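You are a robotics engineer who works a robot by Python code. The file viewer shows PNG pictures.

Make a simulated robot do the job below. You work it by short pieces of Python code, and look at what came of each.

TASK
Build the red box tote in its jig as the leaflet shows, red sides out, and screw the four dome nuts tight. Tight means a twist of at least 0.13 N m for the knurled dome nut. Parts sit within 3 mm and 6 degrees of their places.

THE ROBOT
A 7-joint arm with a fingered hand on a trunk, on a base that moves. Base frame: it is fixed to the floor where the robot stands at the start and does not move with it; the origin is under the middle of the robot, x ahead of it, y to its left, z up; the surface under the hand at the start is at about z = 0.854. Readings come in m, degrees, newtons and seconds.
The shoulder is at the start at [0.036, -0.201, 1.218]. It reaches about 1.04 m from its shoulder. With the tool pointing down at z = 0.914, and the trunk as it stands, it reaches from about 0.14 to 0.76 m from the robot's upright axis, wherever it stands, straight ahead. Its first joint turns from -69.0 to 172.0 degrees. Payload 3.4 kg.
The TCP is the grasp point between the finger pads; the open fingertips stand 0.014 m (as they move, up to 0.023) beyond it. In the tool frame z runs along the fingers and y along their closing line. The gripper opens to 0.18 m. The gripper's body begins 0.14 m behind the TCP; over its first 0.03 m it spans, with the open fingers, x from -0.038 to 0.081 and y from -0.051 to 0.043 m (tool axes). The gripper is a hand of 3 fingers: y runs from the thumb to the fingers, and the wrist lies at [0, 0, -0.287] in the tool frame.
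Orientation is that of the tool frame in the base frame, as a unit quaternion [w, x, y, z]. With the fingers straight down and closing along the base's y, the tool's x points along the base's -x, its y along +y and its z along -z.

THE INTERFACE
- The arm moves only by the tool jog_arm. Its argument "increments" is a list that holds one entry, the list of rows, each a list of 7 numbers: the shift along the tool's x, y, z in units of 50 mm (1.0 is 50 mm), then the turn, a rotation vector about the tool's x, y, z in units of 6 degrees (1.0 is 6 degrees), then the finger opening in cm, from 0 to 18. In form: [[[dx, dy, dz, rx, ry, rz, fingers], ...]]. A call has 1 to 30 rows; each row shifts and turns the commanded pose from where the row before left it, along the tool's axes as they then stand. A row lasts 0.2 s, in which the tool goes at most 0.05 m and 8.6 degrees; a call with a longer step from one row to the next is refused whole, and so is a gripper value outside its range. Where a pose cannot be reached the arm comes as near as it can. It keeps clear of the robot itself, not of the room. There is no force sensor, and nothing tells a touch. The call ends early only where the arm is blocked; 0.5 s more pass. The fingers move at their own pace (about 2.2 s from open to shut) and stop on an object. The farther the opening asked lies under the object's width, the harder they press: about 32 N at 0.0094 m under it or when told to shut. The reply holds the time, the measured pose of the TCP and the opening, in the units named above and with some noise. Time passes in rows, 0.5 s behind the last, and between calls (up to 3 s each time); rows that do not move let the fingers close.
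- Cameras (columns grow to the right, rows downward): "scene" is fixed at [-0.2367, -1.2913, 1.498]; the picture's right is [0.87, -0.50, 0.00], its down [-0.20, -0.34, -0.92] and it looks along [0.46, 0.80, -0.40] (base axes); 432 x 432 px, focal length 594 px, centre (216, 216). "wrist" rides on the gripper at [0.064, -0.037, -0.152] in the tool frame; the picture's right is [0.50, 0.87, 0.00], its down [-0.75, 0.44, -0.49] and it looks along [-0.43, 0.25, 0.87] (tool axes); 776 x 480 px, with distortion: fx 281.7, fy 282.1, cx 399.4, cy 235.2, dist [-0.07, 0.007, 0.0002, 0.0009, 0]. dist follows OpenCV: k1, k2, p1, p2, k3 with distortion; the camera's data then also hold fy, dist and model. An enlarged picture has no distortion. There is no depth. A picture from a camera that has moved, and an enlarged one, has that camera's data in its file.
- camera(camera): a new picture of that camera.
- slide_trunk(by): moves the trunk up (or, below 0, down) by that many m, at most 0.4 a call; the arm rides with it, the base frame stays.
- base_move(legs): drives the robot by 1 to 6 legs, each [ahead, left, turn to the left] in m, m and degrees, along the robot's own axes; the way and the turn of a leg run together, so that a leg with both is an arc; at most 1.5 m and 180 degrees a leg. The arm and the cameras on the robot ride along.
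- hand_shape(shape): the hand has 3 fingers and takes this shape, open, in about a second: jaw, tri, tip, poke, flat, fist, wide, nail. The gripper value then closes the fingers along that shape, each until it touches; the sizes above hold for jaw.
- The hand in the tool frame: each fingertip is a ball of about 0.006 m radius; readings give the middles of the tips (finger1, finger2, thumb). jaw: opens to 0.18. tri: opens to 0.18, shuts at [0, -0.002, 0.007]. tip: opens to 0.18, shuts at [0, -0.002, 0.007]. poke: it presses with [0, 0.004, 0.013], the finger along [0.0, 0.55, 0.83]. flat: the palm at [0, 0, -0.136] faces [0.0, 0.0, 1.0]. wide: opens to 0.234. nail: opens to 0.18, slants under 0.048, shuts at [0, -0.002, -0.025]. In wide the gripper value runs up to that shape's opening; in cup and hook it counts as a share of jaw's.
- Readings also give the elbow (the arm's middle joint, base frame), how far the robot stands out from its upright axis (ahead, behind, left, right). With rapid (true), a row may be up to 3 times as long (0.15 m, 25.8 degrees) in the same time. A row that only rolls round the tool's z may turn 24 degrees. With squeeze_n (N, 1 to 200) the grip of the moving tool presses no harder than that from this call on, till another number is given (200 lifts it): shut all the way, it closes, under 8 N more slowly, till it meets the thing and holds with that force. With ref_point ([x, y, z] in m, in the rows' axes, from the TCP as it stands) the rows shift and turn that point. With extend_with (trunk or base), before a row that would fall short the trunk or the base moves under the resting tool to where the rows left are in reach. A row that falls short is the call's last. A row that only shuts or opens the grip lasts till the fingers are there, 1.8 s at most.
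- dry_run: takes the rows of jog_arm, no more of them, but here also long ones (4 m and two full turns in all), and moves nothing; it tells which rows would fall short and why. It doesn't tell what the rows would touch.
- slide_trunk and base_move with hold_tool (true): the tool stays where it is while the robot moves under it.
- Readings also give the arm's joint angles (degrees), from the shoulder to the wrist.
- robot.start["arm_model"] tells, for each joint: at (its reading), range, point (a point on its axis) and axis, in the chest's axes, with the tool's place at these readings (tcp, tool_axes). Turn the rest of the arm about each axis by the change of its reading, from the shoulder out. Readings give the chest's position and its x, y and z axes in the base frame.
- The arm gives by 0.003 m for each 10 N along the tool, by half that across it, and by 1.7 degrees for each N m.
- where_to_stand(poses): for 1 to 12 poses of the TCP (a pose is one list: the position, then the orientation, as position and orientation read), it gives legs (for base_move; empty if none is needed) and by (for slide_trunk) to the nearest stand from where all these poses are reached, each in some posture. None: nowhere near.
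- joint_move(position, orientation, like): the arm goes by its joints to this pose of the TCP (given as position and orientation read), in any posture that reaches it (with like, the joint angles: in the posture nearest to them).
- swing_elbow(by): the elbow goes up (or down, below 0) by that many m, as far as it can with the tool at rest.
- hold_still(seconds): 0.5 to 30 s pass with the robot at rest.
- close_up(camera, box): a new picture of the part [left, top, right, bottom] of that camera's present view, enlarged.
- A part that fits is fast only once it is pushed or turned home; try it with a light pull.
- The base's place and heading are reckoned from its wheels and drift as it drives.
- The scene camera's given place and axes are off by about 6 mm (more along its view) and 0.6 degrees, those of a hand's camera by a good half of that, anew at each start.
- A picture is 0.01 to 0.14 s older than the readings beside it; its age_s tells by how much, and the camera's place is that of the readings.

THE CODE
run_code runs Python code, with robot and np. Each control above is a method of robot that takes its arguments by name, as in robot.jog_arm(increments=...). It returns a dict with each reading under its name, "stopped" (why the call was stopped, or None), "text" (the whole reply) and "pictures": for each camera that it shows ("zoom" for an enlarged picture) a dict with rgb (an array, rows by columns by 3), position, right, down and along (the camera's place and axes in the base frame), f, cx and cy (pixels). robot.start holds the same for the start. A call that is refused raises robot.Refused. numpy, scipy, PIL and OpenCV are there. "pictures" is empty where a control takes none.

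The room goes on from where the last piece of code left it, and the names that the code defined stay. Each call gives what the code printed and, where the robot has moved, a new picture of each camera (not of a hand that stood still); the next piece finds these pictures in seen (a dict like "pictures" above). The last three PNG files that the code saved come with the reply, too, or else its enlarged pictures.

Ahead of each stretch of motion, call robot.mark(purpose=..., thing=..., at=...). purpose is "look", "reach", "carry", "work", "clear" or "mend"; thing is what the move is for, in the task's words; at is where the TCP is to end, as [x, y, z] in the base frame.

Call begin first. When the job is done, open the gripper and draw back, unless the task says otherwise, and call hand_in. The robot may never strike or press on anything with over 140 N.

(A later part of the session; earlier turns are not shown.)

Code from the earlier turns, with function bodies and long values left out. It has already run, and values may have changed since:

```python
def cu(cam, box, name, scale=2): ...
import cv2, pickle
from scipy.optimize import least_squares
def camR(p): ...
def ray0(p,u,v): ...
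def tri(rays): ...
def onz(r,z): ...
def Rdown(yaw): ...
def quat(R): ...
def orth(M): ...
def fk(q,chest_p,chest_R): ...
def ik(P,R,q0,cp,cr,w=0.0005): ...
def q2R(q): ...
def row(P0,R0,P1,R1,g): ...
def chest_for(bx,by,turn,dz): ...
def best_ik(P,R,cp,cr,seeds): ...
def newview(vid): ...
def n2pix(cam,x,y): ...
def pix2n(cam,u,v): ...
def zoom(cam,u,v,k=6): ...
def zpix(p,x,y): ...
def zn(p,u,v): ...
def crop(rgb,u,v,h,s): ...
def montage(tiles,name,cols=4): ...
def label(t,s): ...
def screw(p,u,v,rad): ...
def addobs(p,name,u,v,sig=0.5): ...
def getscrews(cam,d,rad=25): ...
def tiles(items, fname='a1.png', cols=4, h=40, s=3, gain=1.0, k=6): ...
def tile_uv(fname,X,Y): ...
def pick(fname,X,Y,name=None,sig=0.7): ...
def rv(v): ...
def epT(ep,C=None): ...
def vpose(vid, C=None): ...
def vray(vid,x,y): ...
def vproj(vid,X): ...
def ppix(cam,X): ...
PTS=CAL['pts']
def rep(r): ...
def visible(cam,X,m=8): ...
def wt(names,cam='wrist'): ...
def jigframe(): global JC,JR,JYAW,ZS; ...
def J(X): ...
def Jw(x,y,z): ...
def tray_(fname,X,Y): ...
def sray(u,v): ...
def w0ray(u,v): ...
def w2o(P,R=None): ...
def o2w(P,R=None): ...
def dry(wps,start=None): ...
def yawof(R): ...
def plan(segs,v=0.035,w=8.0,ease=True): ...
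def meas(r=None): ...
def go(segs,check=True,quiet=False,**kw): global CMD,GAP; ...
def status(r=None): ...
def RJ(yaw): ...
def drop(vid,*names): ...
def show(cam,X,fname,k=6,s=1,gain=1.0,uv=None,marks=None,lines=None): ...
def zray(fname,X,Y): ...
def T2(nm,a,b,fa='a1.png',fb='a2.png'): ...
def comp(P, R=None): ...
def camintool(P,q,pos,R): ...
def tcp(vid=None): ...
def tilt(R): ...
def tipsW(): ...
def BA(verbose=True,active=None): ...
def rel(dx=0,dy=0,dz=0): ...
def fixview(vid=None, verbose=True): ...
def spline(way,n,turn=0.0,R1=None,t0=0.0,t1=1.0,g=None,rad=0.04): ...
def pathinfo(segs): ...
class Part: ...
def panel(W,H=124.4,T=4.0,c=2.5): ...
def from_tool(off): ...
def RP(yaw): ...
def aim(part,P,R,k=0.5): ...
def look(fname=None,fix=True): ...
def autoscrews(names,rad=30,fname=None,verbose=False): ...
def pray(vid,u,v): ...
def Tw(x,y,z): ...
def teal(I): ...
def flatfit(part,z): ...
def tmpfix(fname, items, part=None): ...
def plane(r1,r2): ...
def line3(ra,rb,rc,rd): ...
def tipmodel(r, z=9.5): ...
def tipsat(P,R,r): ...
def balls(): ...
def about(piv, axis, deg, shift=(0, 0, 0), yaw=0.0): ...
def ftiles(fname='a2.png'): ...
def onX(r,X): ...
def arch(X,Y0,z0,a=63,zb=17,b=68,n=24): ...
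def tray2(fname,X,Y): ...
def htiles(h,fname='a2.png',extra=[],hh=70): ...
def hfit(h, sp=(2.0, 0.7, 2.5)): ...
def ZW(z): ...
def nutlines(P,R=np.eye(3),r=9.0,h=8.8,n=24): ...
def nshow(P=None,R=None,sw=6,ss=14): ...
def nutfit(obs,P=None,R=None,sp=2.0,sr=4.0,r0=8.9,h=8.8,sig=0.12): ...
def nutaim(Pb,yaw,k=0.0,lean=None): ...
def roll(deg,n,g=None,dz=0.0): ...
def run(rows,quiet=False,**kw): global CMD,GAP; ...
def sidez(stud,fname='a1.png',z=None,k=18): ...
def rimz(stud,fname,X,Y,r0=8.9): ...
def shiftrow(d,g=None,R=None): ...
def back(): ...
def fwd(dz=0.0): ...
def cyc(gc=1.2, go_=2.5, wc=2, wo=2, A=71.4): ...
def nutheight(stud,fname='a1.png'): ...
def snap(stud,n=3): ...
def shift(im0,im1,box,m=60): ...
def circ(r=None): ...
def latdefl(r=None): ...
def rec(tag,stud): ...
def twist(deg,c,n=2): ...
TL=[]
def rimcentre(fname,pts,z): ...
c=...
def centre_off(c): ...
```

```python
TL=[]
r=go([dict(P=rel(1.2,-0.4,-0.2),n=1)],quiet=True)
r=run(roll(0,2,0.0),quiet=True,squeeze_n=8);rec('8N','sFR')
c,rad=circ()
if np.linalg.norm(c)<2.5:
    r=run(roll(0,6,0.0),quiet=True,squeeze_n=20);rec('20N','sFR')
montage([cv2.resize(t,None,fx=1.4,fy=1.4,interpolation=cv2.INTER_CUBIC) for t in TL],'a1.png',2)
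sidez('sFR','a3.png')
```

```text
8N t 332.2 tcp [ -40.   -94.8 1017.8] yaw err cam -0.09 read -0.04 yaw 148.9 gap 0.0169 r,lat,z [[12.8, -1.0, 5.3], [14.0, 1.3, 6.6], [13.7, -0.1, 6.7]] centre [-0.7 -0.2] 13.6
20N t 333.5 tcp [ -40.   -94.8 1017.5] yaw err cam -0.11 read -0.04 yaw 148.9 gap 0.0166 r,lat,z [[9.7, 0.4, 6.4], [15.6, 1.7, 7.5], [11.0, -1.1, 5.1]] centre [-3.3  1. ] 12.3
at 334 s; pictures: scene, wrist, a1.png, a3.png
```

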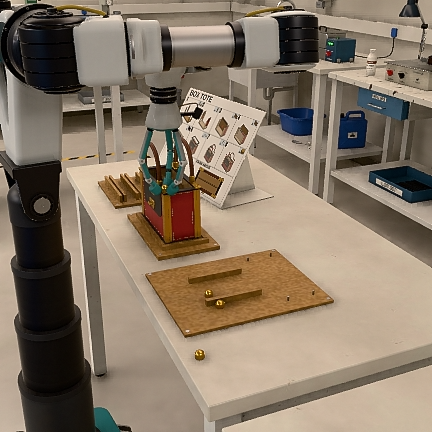

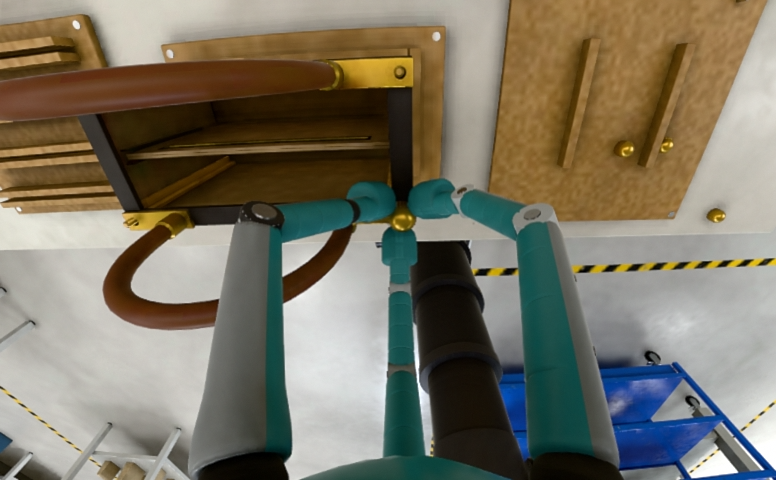

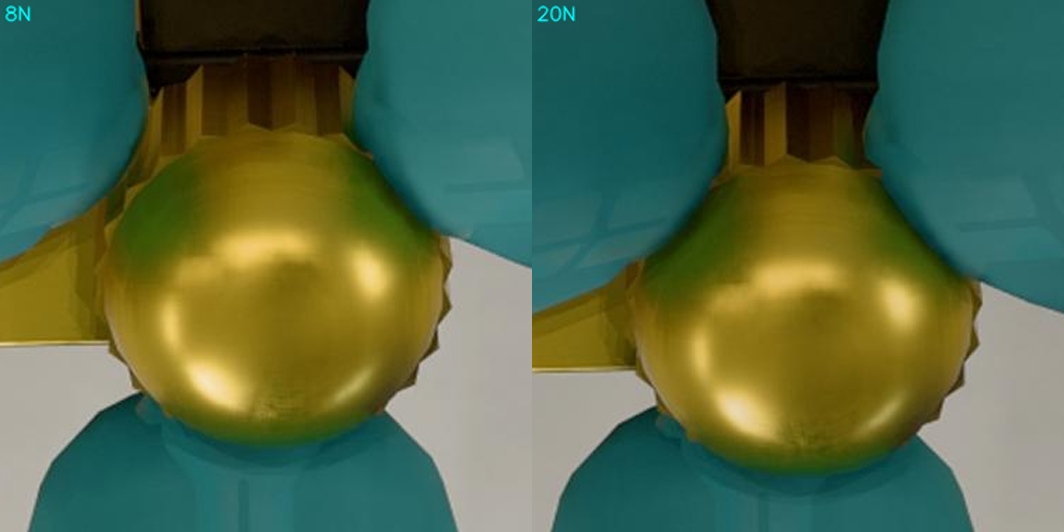

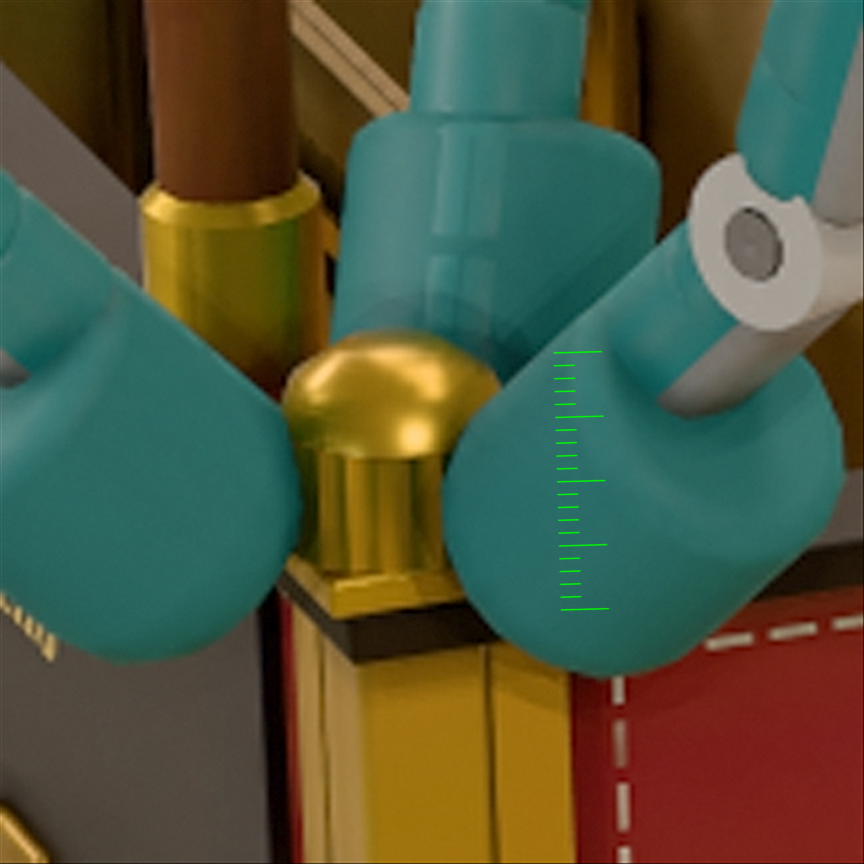

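```python
TL=TL[-1:]
r=go([dict(P=rel(2.0,0.2,0.3),n=1)],quiet=True)
for i in range(3):
    c,rad=circ();twist(12,0.5*(c+[-3.3,1.5]));rec('+%d'%(12*i+12),'sFR')
montage([cv2.resize(t,None,fx=1.4,fy=1.4,interpolation=cv2.INTER_CUBIC) for t in TL],'a1.png',2)
sidez('sFR','a3.png')
```

```text
+12 t 336.3 tcp [ -38.6  -95.1 1018.7] yaw err cam 0.09 read 0.08 yaw 137.1 gap 0.0162 r,lat,z [[12.5, 5.1, 5.1], [11.3, -1.0, 5.9], [12.0, -0.2, 6.4]] centre [1.5 0.3] 12.4
+24 t 337.3 tcp [ -39.   -94.7 1019. ] yaw err cam 0.06 read 0.03 yaw 125.1 gap 0.0163 r,lat,z [[13.0, 2.9, 6.1], [10.6, -1.4, 6.2], [12.0, -0.2, 6.4]] centre [ 1.7 -0. ] 12.1
+36 t 338.4 tcp [ -39.   -94.6 1019. ] yaw err cam 0.00 read -0.02 yaw 113.0 gap 0.0167 r,lat,z [[12.5, 2.0, 6.3], [10.6, -1.4, 6.2], [12.0, -0.2, 6.4]] centre [ 1.3 -0.2] 11.9
at 338 s; pictures: scene, wrist, a1.png, a3.png
```

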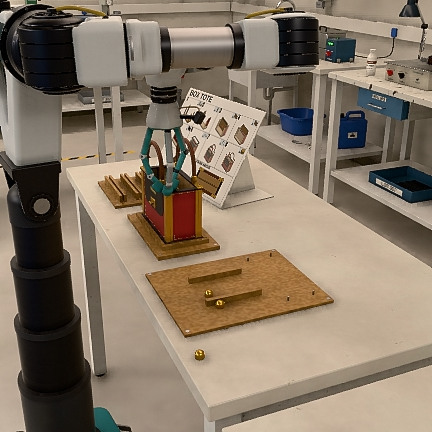

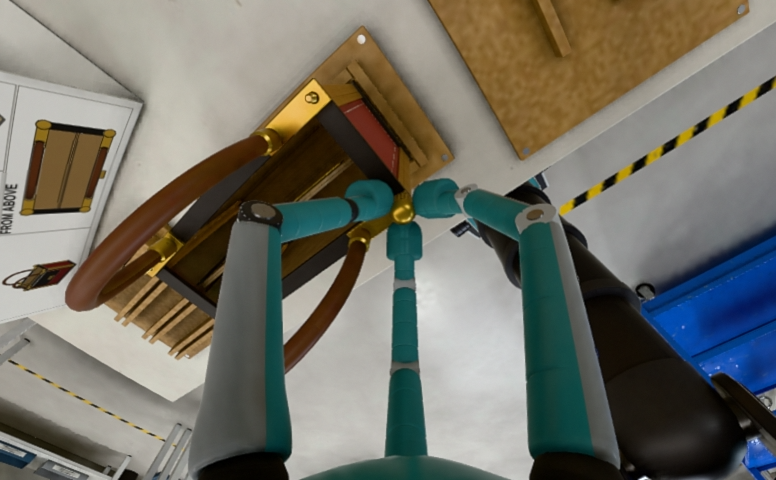

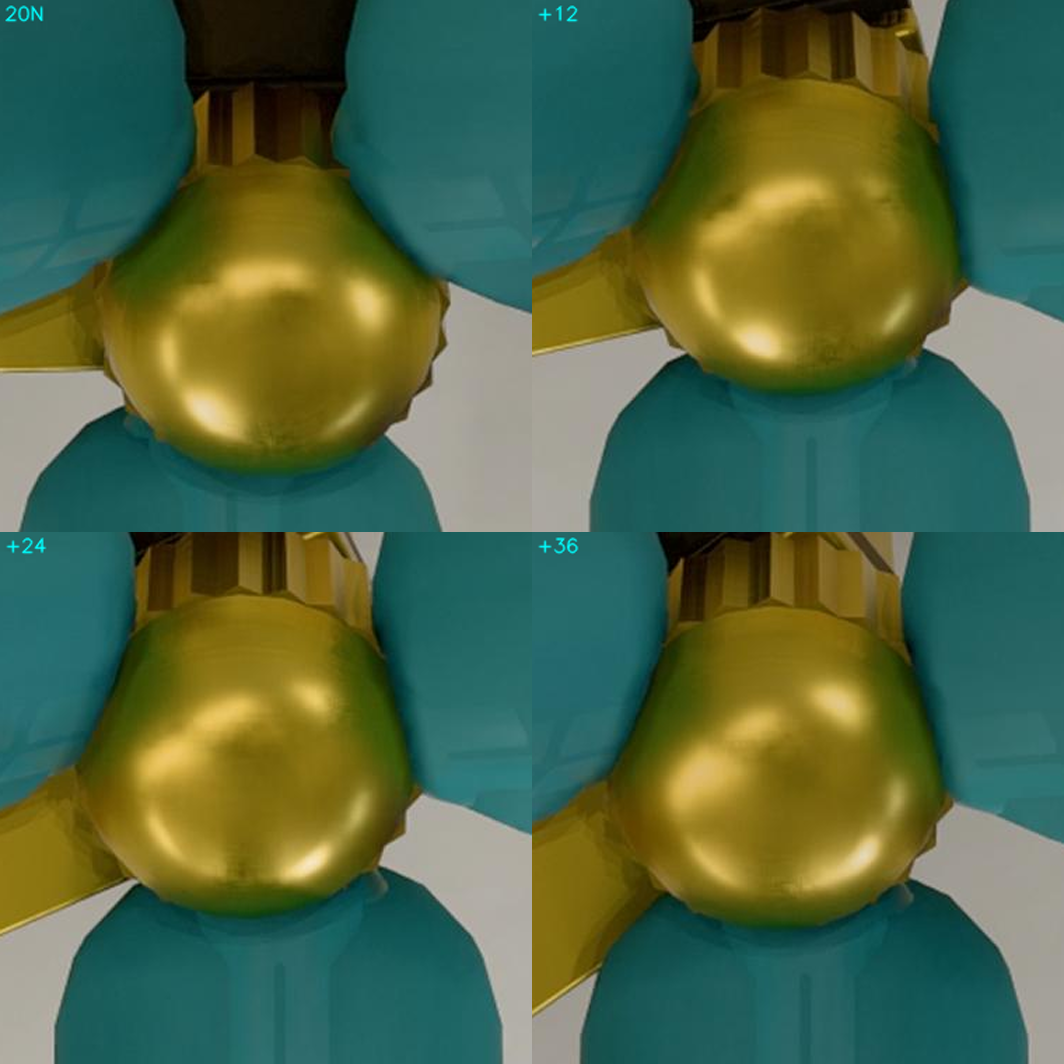

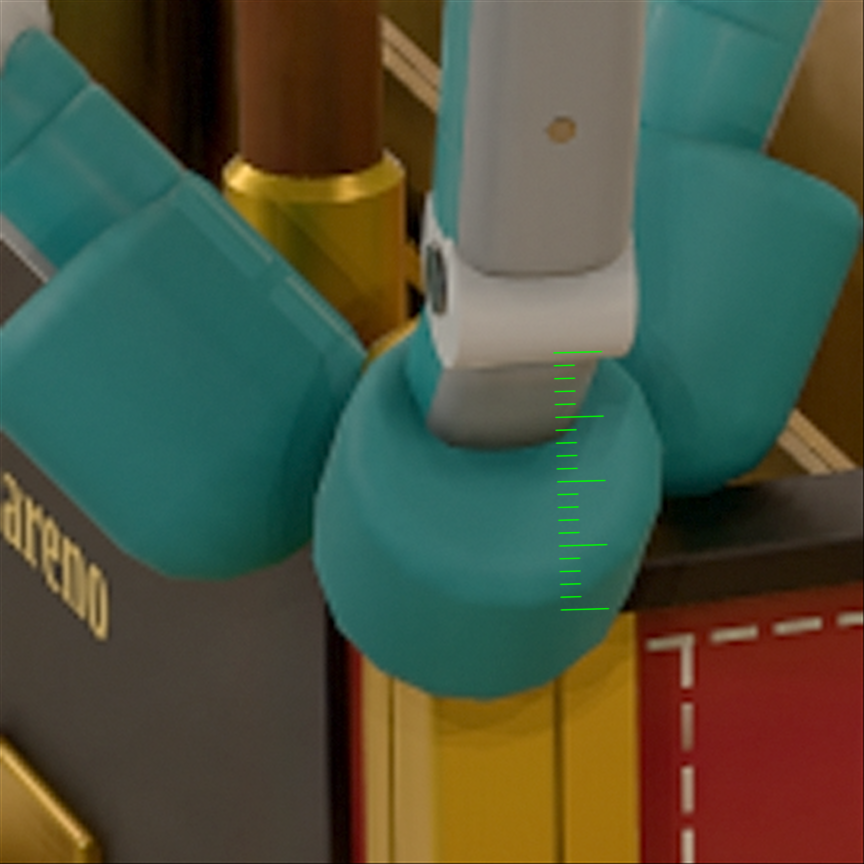

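```python
TL=TL[-1:]
r=go([dict(P=rel(-2.8,0,-0.4),n=1)],quiet=True)
for i in range(3):
    twist(9,(0.7,0.0));rec('+%d'%(9*i+45),'sFR')
montage([cv2.resize(t,None,fx=1.4,fy=1.4,interpolation=cv2.INTER_CUBIC) for t in TL],'a1.png',2)
sidez('sFR','a3.png')
```

```text
+45 t 340.3 tcp [ -41.3  -95.3 1018. ] yaw err cam 0.25 read 0.36 yaw 104.3 gap 0.0161 r,lat,z [[12.4, 1.1, 6.2], [9.2, -2.4, 6.2], [13.6, -0.0, 5.3]] centre [ 2.  -1.7] 12.1
code13:59: RuntimeWarning: divide by zero encountered in divide
  w=np.clip((b-lo)/(hi-lo)*2-0.5,0,1)*ndi.binary_dilation(m,iterations=2);w[core]=1
code13:59: RuntimeWarning: invalid value encountered in divide
  w=np.clip((b-lo)/(hi-lo)*2-0.5,0,1)*ndi.binary_dilation(m,iterations=2);w[core]=1
Traceback (most recent call last):
  File "code162", line 4, in <module>
    twist(9,(0.7,0.0));rec('+%d'%(9*i+45),'sFR')
                       ~~~^^^^^^^^^^^^^^^^^^^^^^
  File "code155", line 11, in rec
    with contextlib.redirect_stdout(io.StringIO()): look()
                                                    ~~~~^^
  File "code44", line 18, in look
    NV[0]+=1;newview('w%d'%NV[0]);autoscrews(SCREWS,30,fname)
                                  ~~~~~~~~~~^^^^^^^^^^^^^^^^^
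  File "code48", line 12, in autoscrews
    c=p['rgb'][int(s[1])-1:int(s[1])+2,int(s[0])-1:int(s[0])+2].reshape(-1,3).mean(0)
               ~~~^^^^^^
ValueError: cannot convert float NaN to integer
at 341 s; pictures: scene, wrist, 1679_zoom.png, 1680_zoom.png, 1681_zoom.png
```

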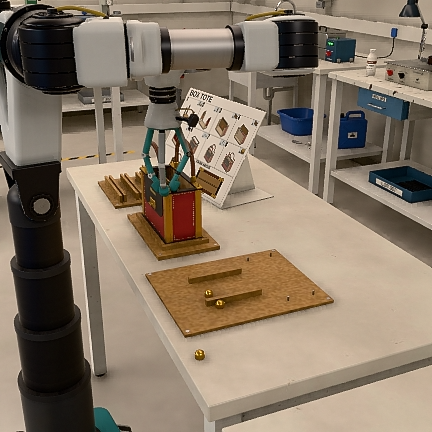

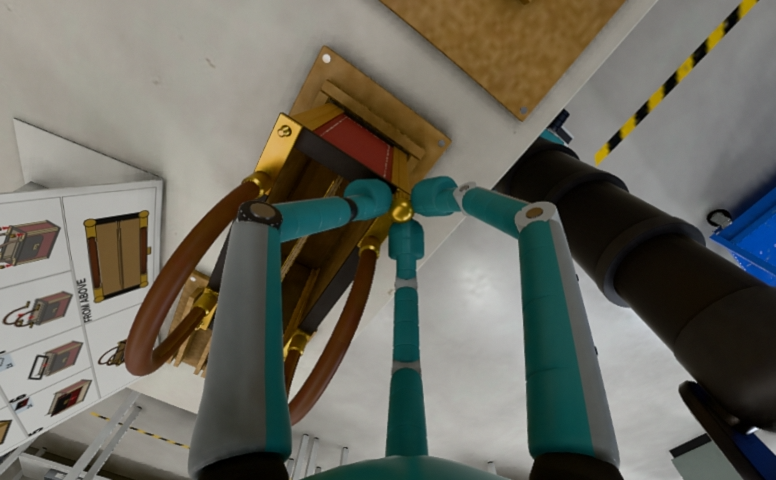

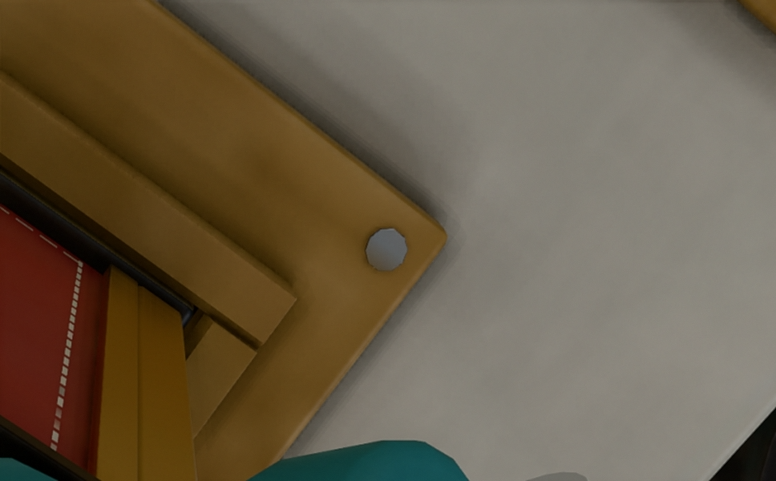

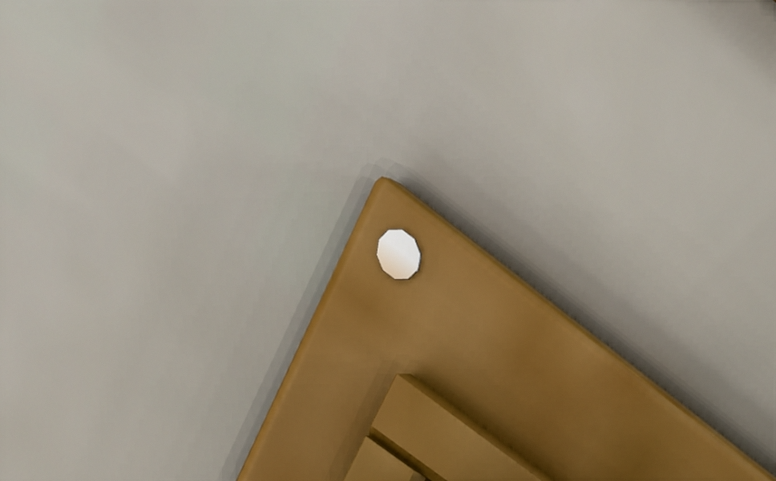

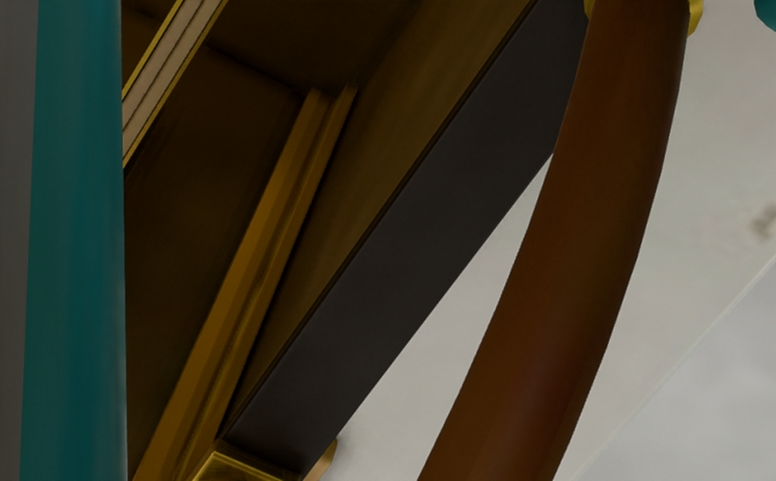

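```python
_auto=autoscrews
def autoscrews(names,h=30,fname=None):
    import warnings
    for n in names:
        try:
            with warnings.catch_warnings():
                warnings.simplefilter('ignore');_auto([n],h,None)
        except Exception as e: pass
rec('+54','sFR')
montage([cv2.resize(t,None,fx=1.4,fy=1.4,interpolation=cv2.INTER_CUBIC) for t in TL],'a1.png',3)
sidez('sFR','a3.png')
show('scene',Jw(0,-40,950),'a2.png',k=3.6,s=2,gain=1.3,lines=[(Jw(x,y,850),Jw(x,y,1002)) for x,y in [(-47,-102),(47,-102),(-47,102)]])
```

```text
+54 t 341.3 tcp [ -41.6  -95.1 1018.2] yaw err cam 0.54 read 0.44 yaw 95.5 gap 0.0161 r,lat,z [[12.3, 0.7, 6.1], [9.4, -3.0, 5.4], [13.6, -0.0, 5.3]] centre [ 1.5 -1.6] 12.1
at 341 s; pictures: a1.png, a3.png, a2.png
```

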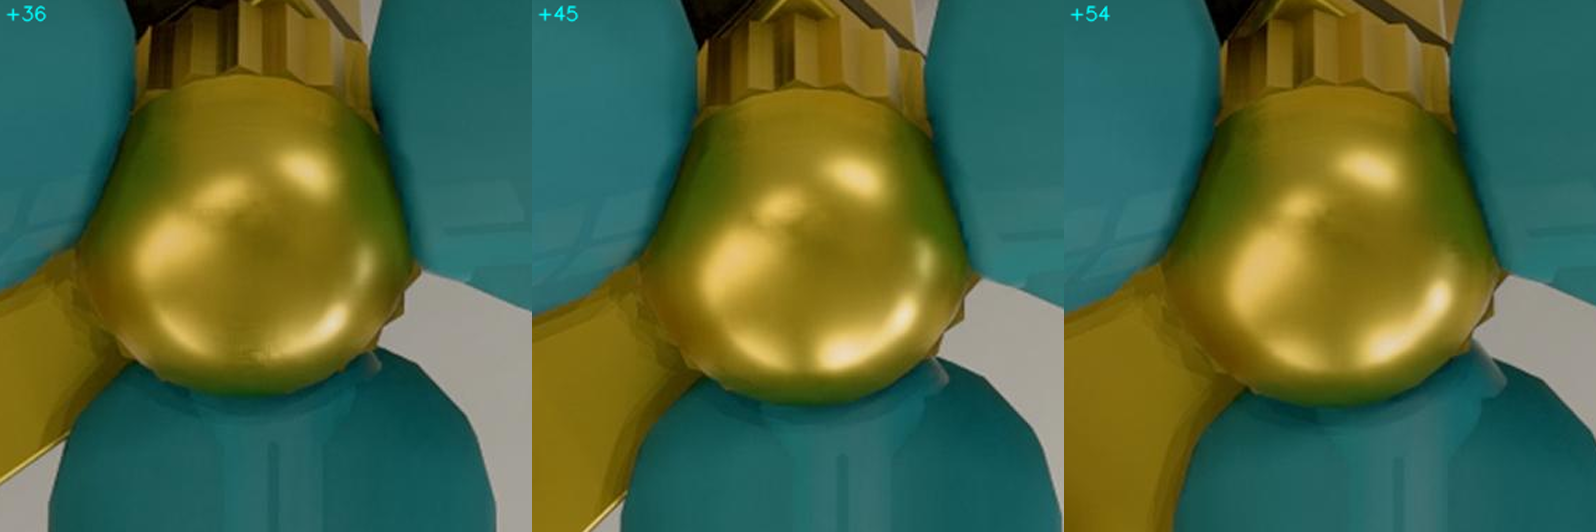

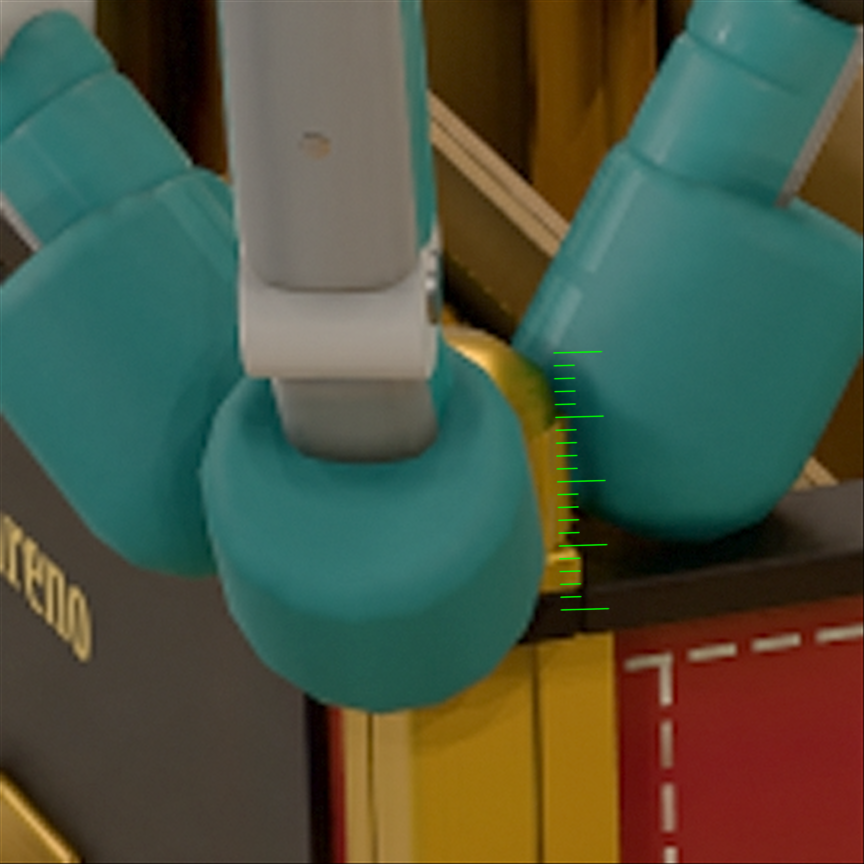

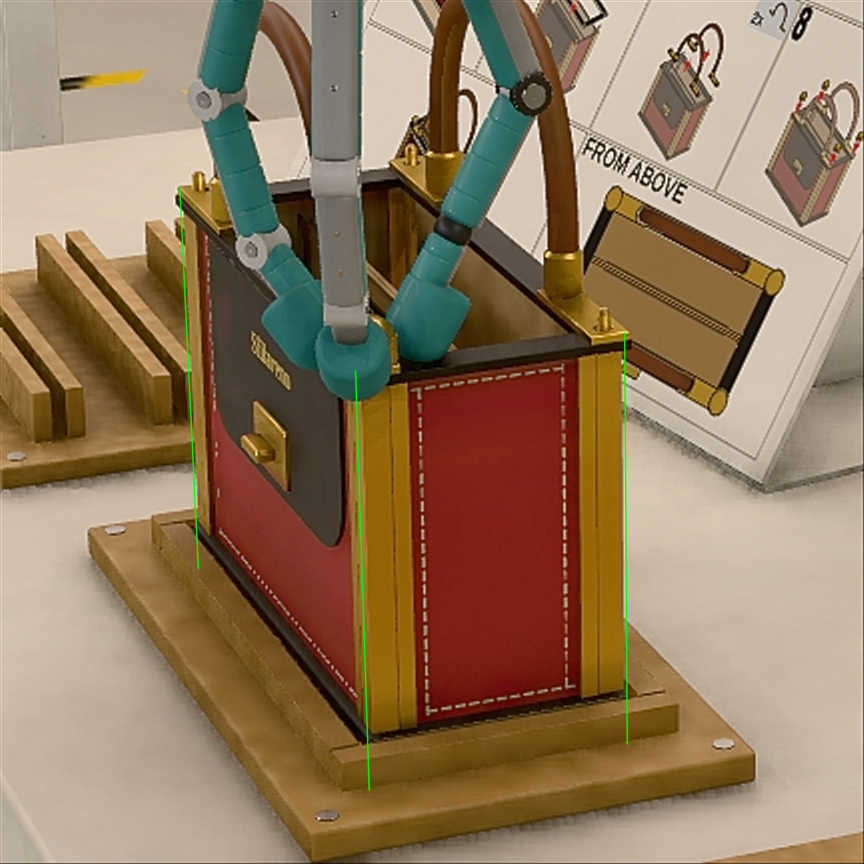

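```python
TL=TL[-1:]
twist(9,(1.2,-1.0));rec('+63','sFR')
r=run(roll(0,1,3.2),quiet=True);rec('let go','sFR')
r=go([dict(P=Jw(-42.6,-95.7,1019.9),R=RJ(150),n=3,g=3.2,ease=False)],rapid=True,quiet=True)
rec('open','sFR')
montage([cv2.resize(t,None,fx=1.4,fy=1.4,interpolation=cv2.INTER_CUBIC) for t in TL],'a3.png',2)
show('wrist',PTS['sFR']+[0,0,0.002],'a2.png',k=7,s=1.5,gain=1.4)
sidez('sFR','a1.png')
```

```text
+63 t 342.4 tcp [ -41.9  -95.2 1018.6] yaw err cam 0.34 read 0.26 yaw 86.3 gap 0.0177 r,lat,z [[11.9, 0.3, 6.5], [8.1, -2.6, 5.9], [15.4, 0.8, 5.8]] centre [ 2.2 -3.2] 12.3
let go t 344.0 tcp [ -41.3  -95.7 1019.4] yaw err cam 0.14 read 0.10 yaw 86.1 gap 0.0312 r,lat,z [[22.1, -0.6, 6.6], [21.6, -0.4, 7.2], [22.7, 0.3, 7.7]] centre [ 0.3 -0.6] 22.1
open t 345.2 tcp [ -41.   -93.8 1018.3] yaw err cam 0.02 read -0.06 yaw 150.0 gap 0.0308 r,lat,z [[22.1, -0.6, 6.6], [22.6, -0.3, 8.1], [22.7, 0.3, 7.7]] centre [-0.3 -0.3] 22.4
at 345 s; pictures: scene, wrist, a3.png, a2.png, a1.png
```

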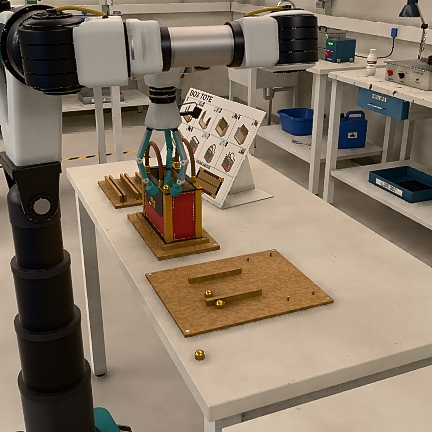

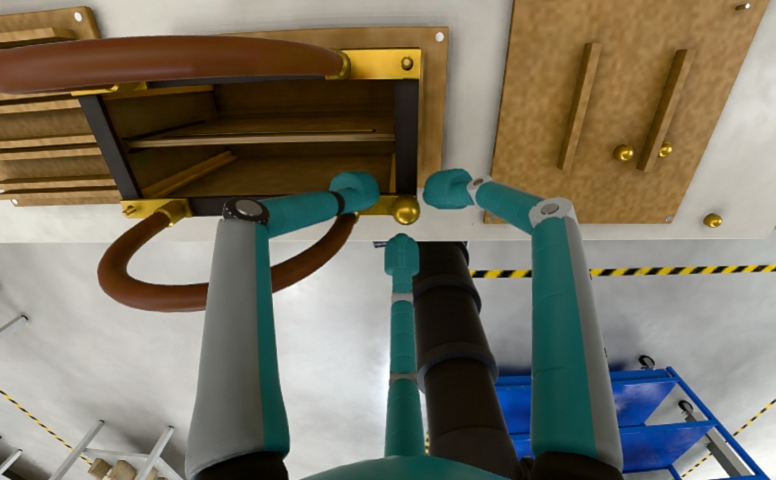

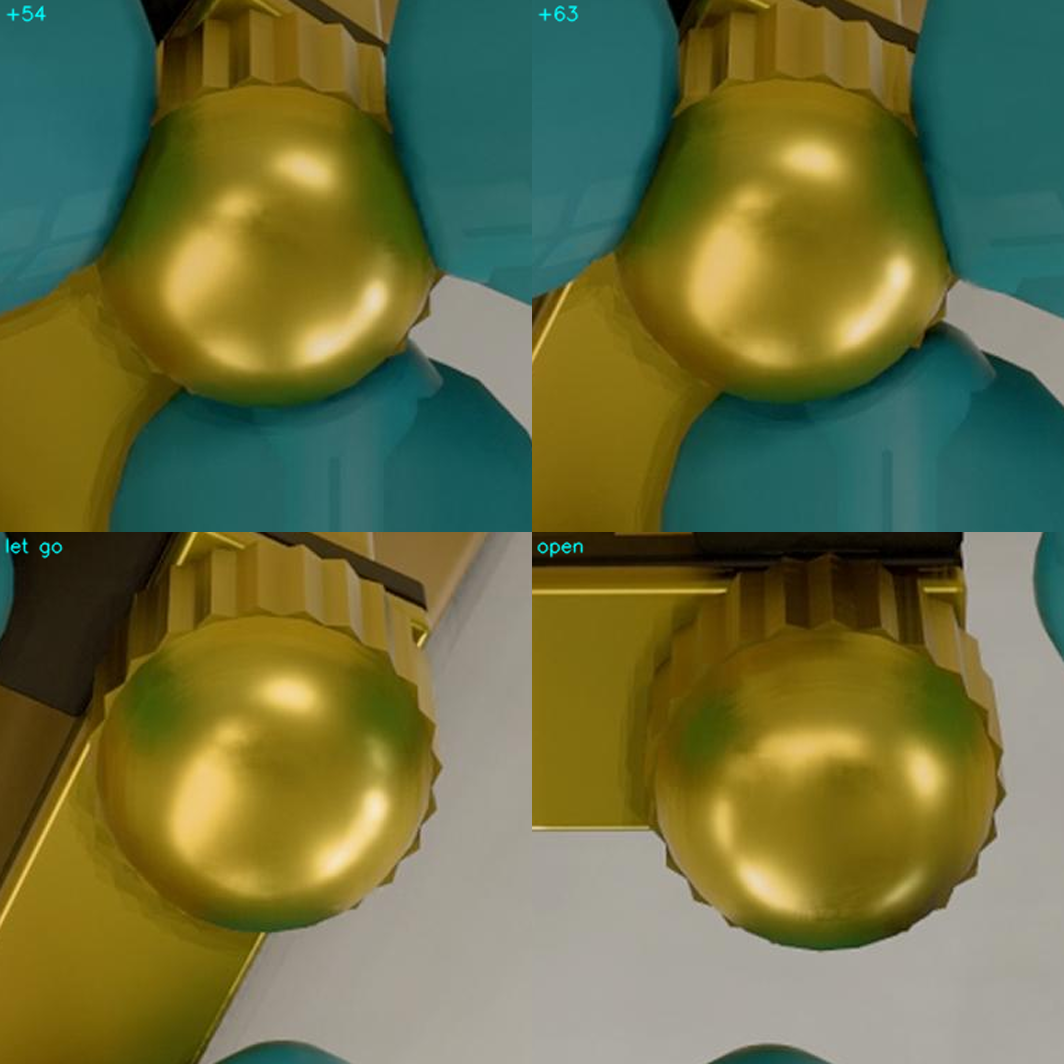

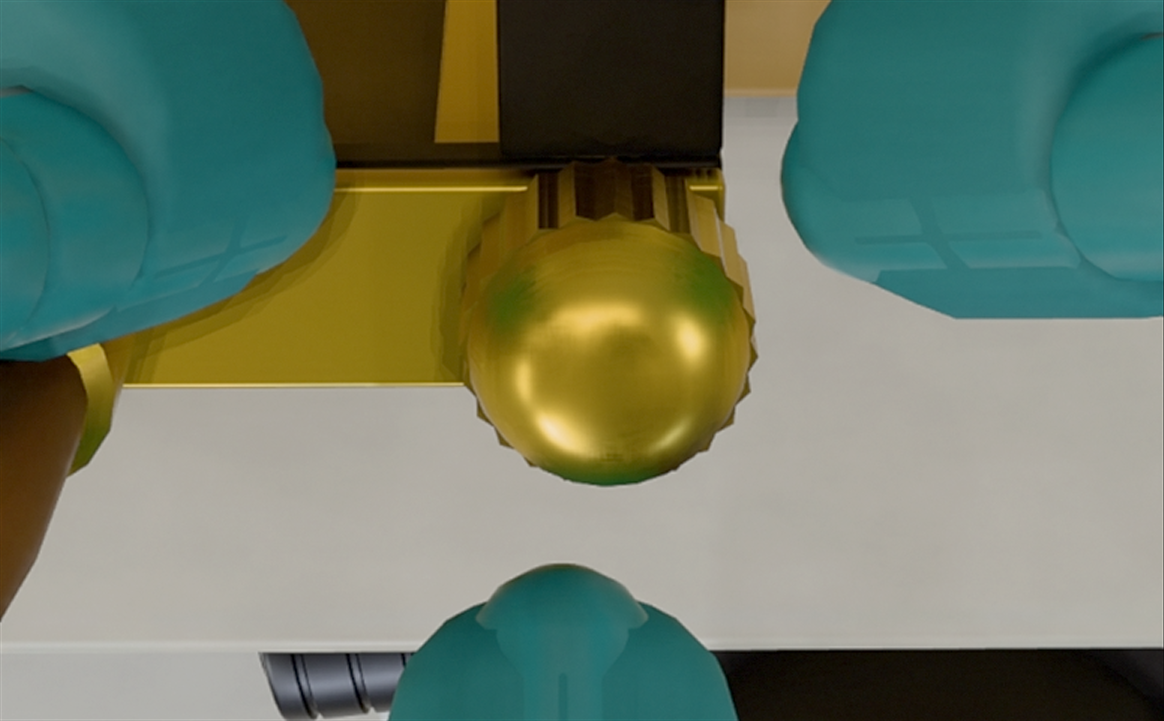

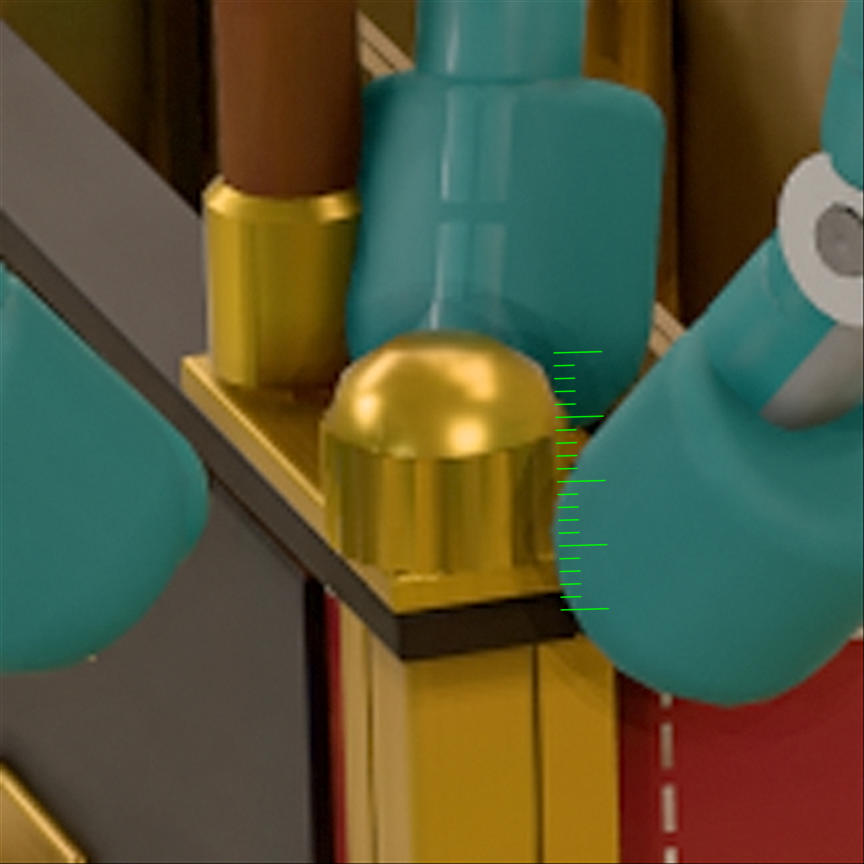

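```python
c,ph=rimcentre('a2.png',[(754,321),(757,356),(750,390),(734,422),(709,450),(478,416),(499,444),(530,465),(615,214),(577,218),(654,221),(691,235)],1010.9)
off=centre_off(c);print(off)
TL=[]
r=go([dict(P=rel(off[0],off[1],-0.2),n=1)],quiet=True)
r=run(roll(0,8,0.0),quiet=True,squeeze_n=20);rec('grip','sFR')
c,rad=circ();twist(31,c*0.5,4);rec('+31','sFR')
c,rad=circ();twist(31,c*0.5,4);rec('+62','sFR')
montage([cv2.resize(t,None,fx=1.2,fy=1.2,interpolation=cv2.INTER_CUBIC) for t in TL],'a3.png',3)
sidez('sFR','a1.png')
```

```text
centre [-40.52 -96.84   8.94] rms 0.04 tooth phase 13.0 [13.4 13.5 13.8 13.8 13.4 12.5 12.1 12.4 13.  12.3 12.9 12.8]
[ 0.0897 -1.6932]
grip t 349.2 tcp [ -41.2  -97.  1017.4] yaw err cam -0.03 read -0.17 yaw 150.0 gap 0.0198 r,lat,z [[9.0, 0.4, 5.9], [12.2, 0.0, 7.6], [13.0, -0.4, 4.1]] centre [-2.  -1.6] 11.5
+31 t 350.6 tcp [ -41.9  -97.4 1017.4] yaw err cam 0.39 read 0.40 yaw 119.4 gap 0.0198 r,lat,z [[9.0, 0.4, 5.9], [12.4, 0.3, 7.1], [13.0, -0.4, 4.1]] centre [-2.1 -1.6] 11.6
+62 t 351.9 tcp [ -43.4  -96.5 1017.6] yaw err cam 0.25 read 0.14 yaw 88.2 gap 0.0164 r,lat,z [[6.4, 2.1, 4.0], [5.7, -3.9, 4.5], [12.3, 0.3, 3.7]] centre [-0.6 -2.9] 9.4
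at 352 s; pictures: scene, wrist, a3.png, a1.png
```

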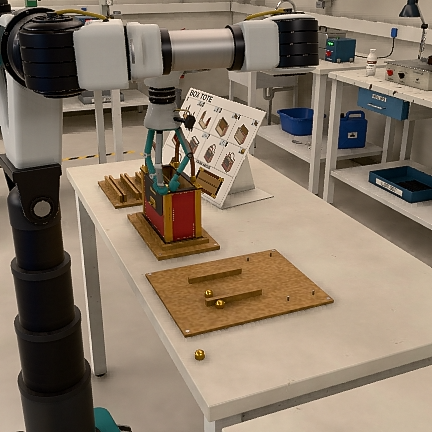

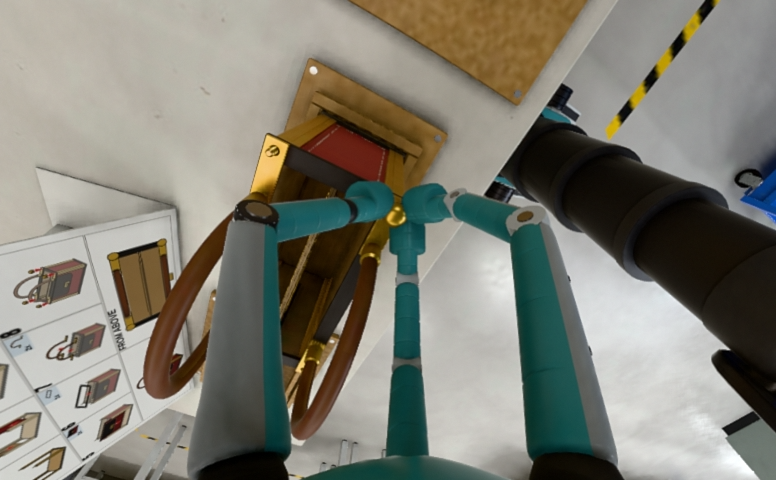

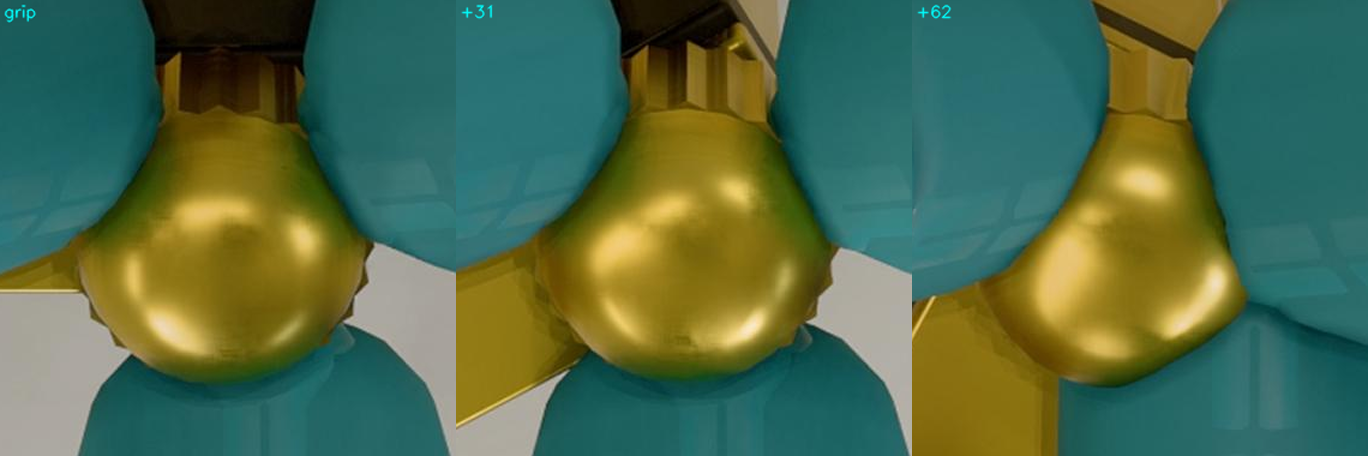

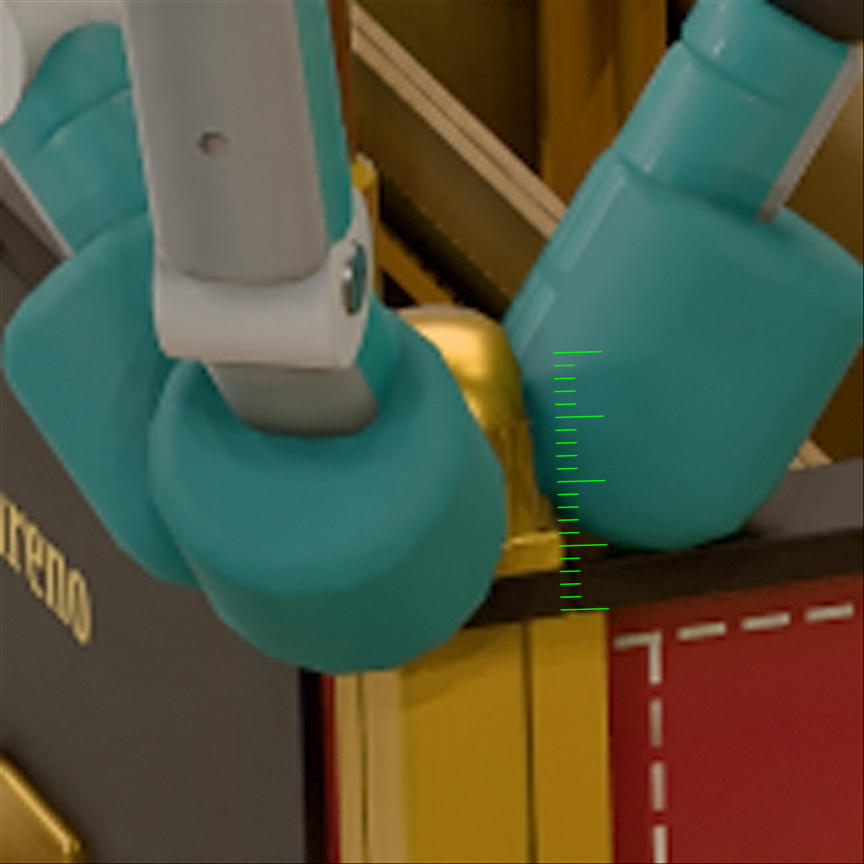

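```python
show('scene',Jw(0,-40,950),'a2.png',k=3.6,s=2,gain=1.3,lines=[(Jw(x,y,850),Jw(x,y,1002)) for x,y in [(-47,-102),(47,-102),(-47,102)]])
show('wrist',PTS['sFR']+[0,0,0.002],'a1.png',k=5,s=1.5,gain=1.4,marks=balls()+[PTS['sFR']+[0,0,0.0018]])
print([J(b).round(1) for b in balls()])
tiles(wt(['sBR','sFL'])+wt(['sBR','sFL'],'scene'),'a3.png',cols=4,h=50,s=3,gain=1.2)
```

```text
[array([ -48.6, -100.8, 1011.3]), array([ -49.5,  -93.3, 1010.8]), array([ -31.1,  -97.2, 1011.6])]
at 352 s; pictures: a2.png, a1.png, a3.png
```

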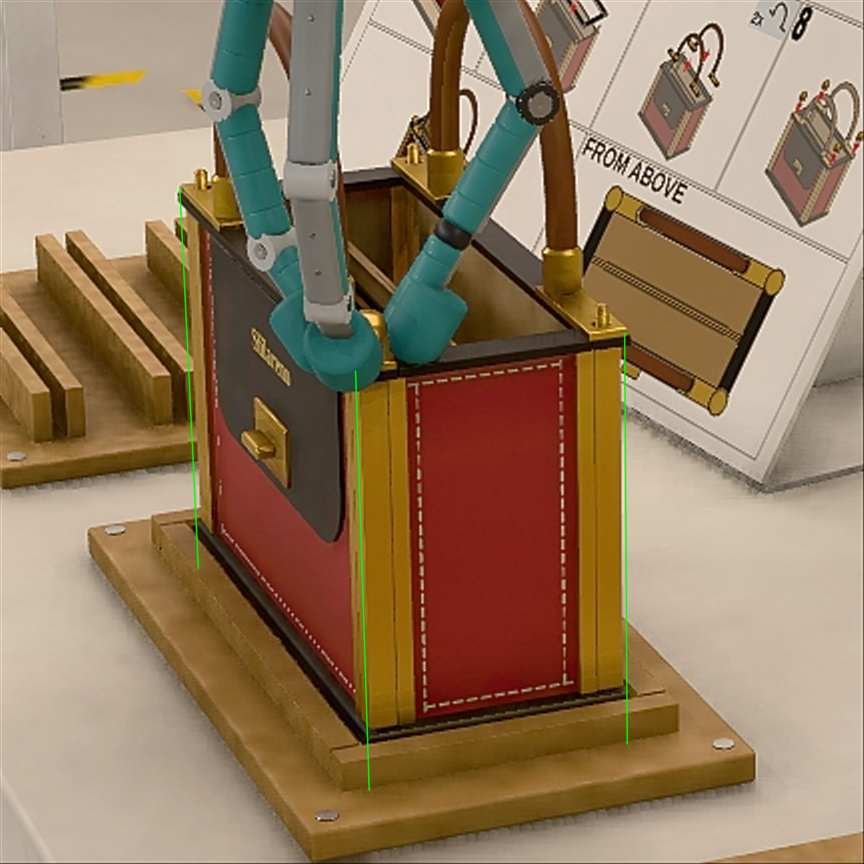

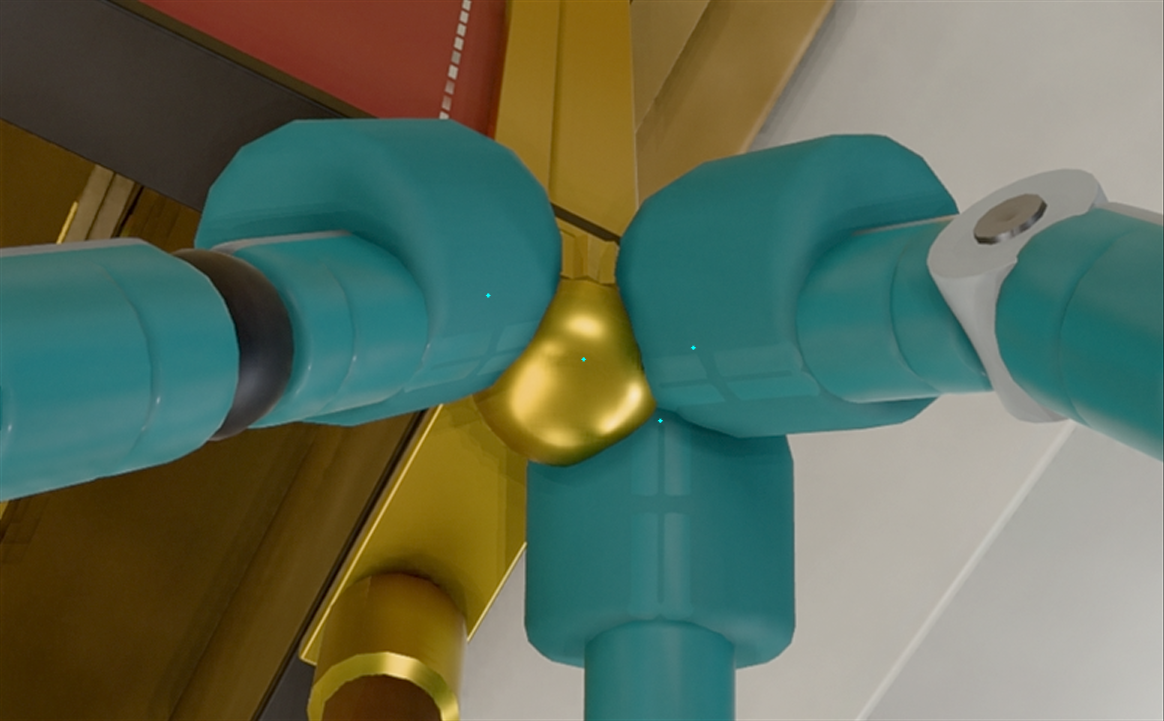

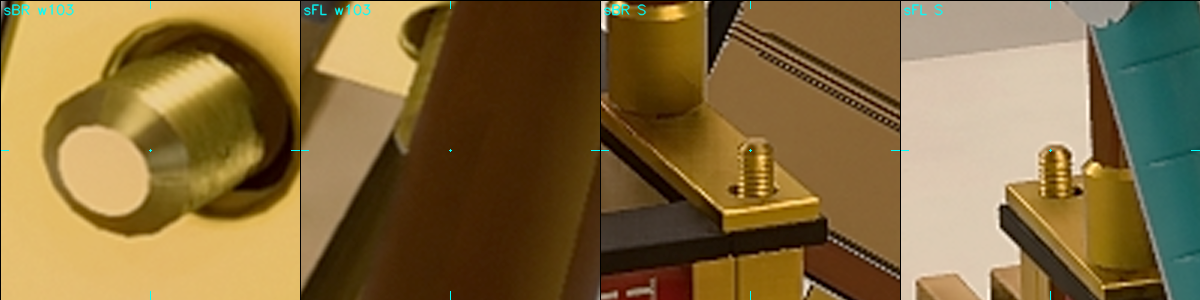

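```python
r=run(roll(0,1,3.2),quiet=True)
r=go([dict(P=Jw(-42.2,-96.4,1021.0),R=RJ(152),n=3,g=3.2,ease=False)],rapid=True,quiet=True)
TL=[];rec('open','sFR')
show('wrist',PTS['sFR']+[0,0,0.002],'a2.png',k=7,s=1.5,gain=1.4)
sidez('sFR','a1.png')
```

```text
open t 354.5 tcp [ -40.1  -94.8 1018.7] yaw err cam 0.34 read 0.36 yaw 152.3 gap 0.034 r,lat,z [[22.0, 0.2, 7.0], [23.0, -0.8, 7.1], [22.6, 0.6, 6.5]] centre [-0.6 -0.1] 22.5
at 355 s; pictures: scene, wrist, a2.png, a1.png
```

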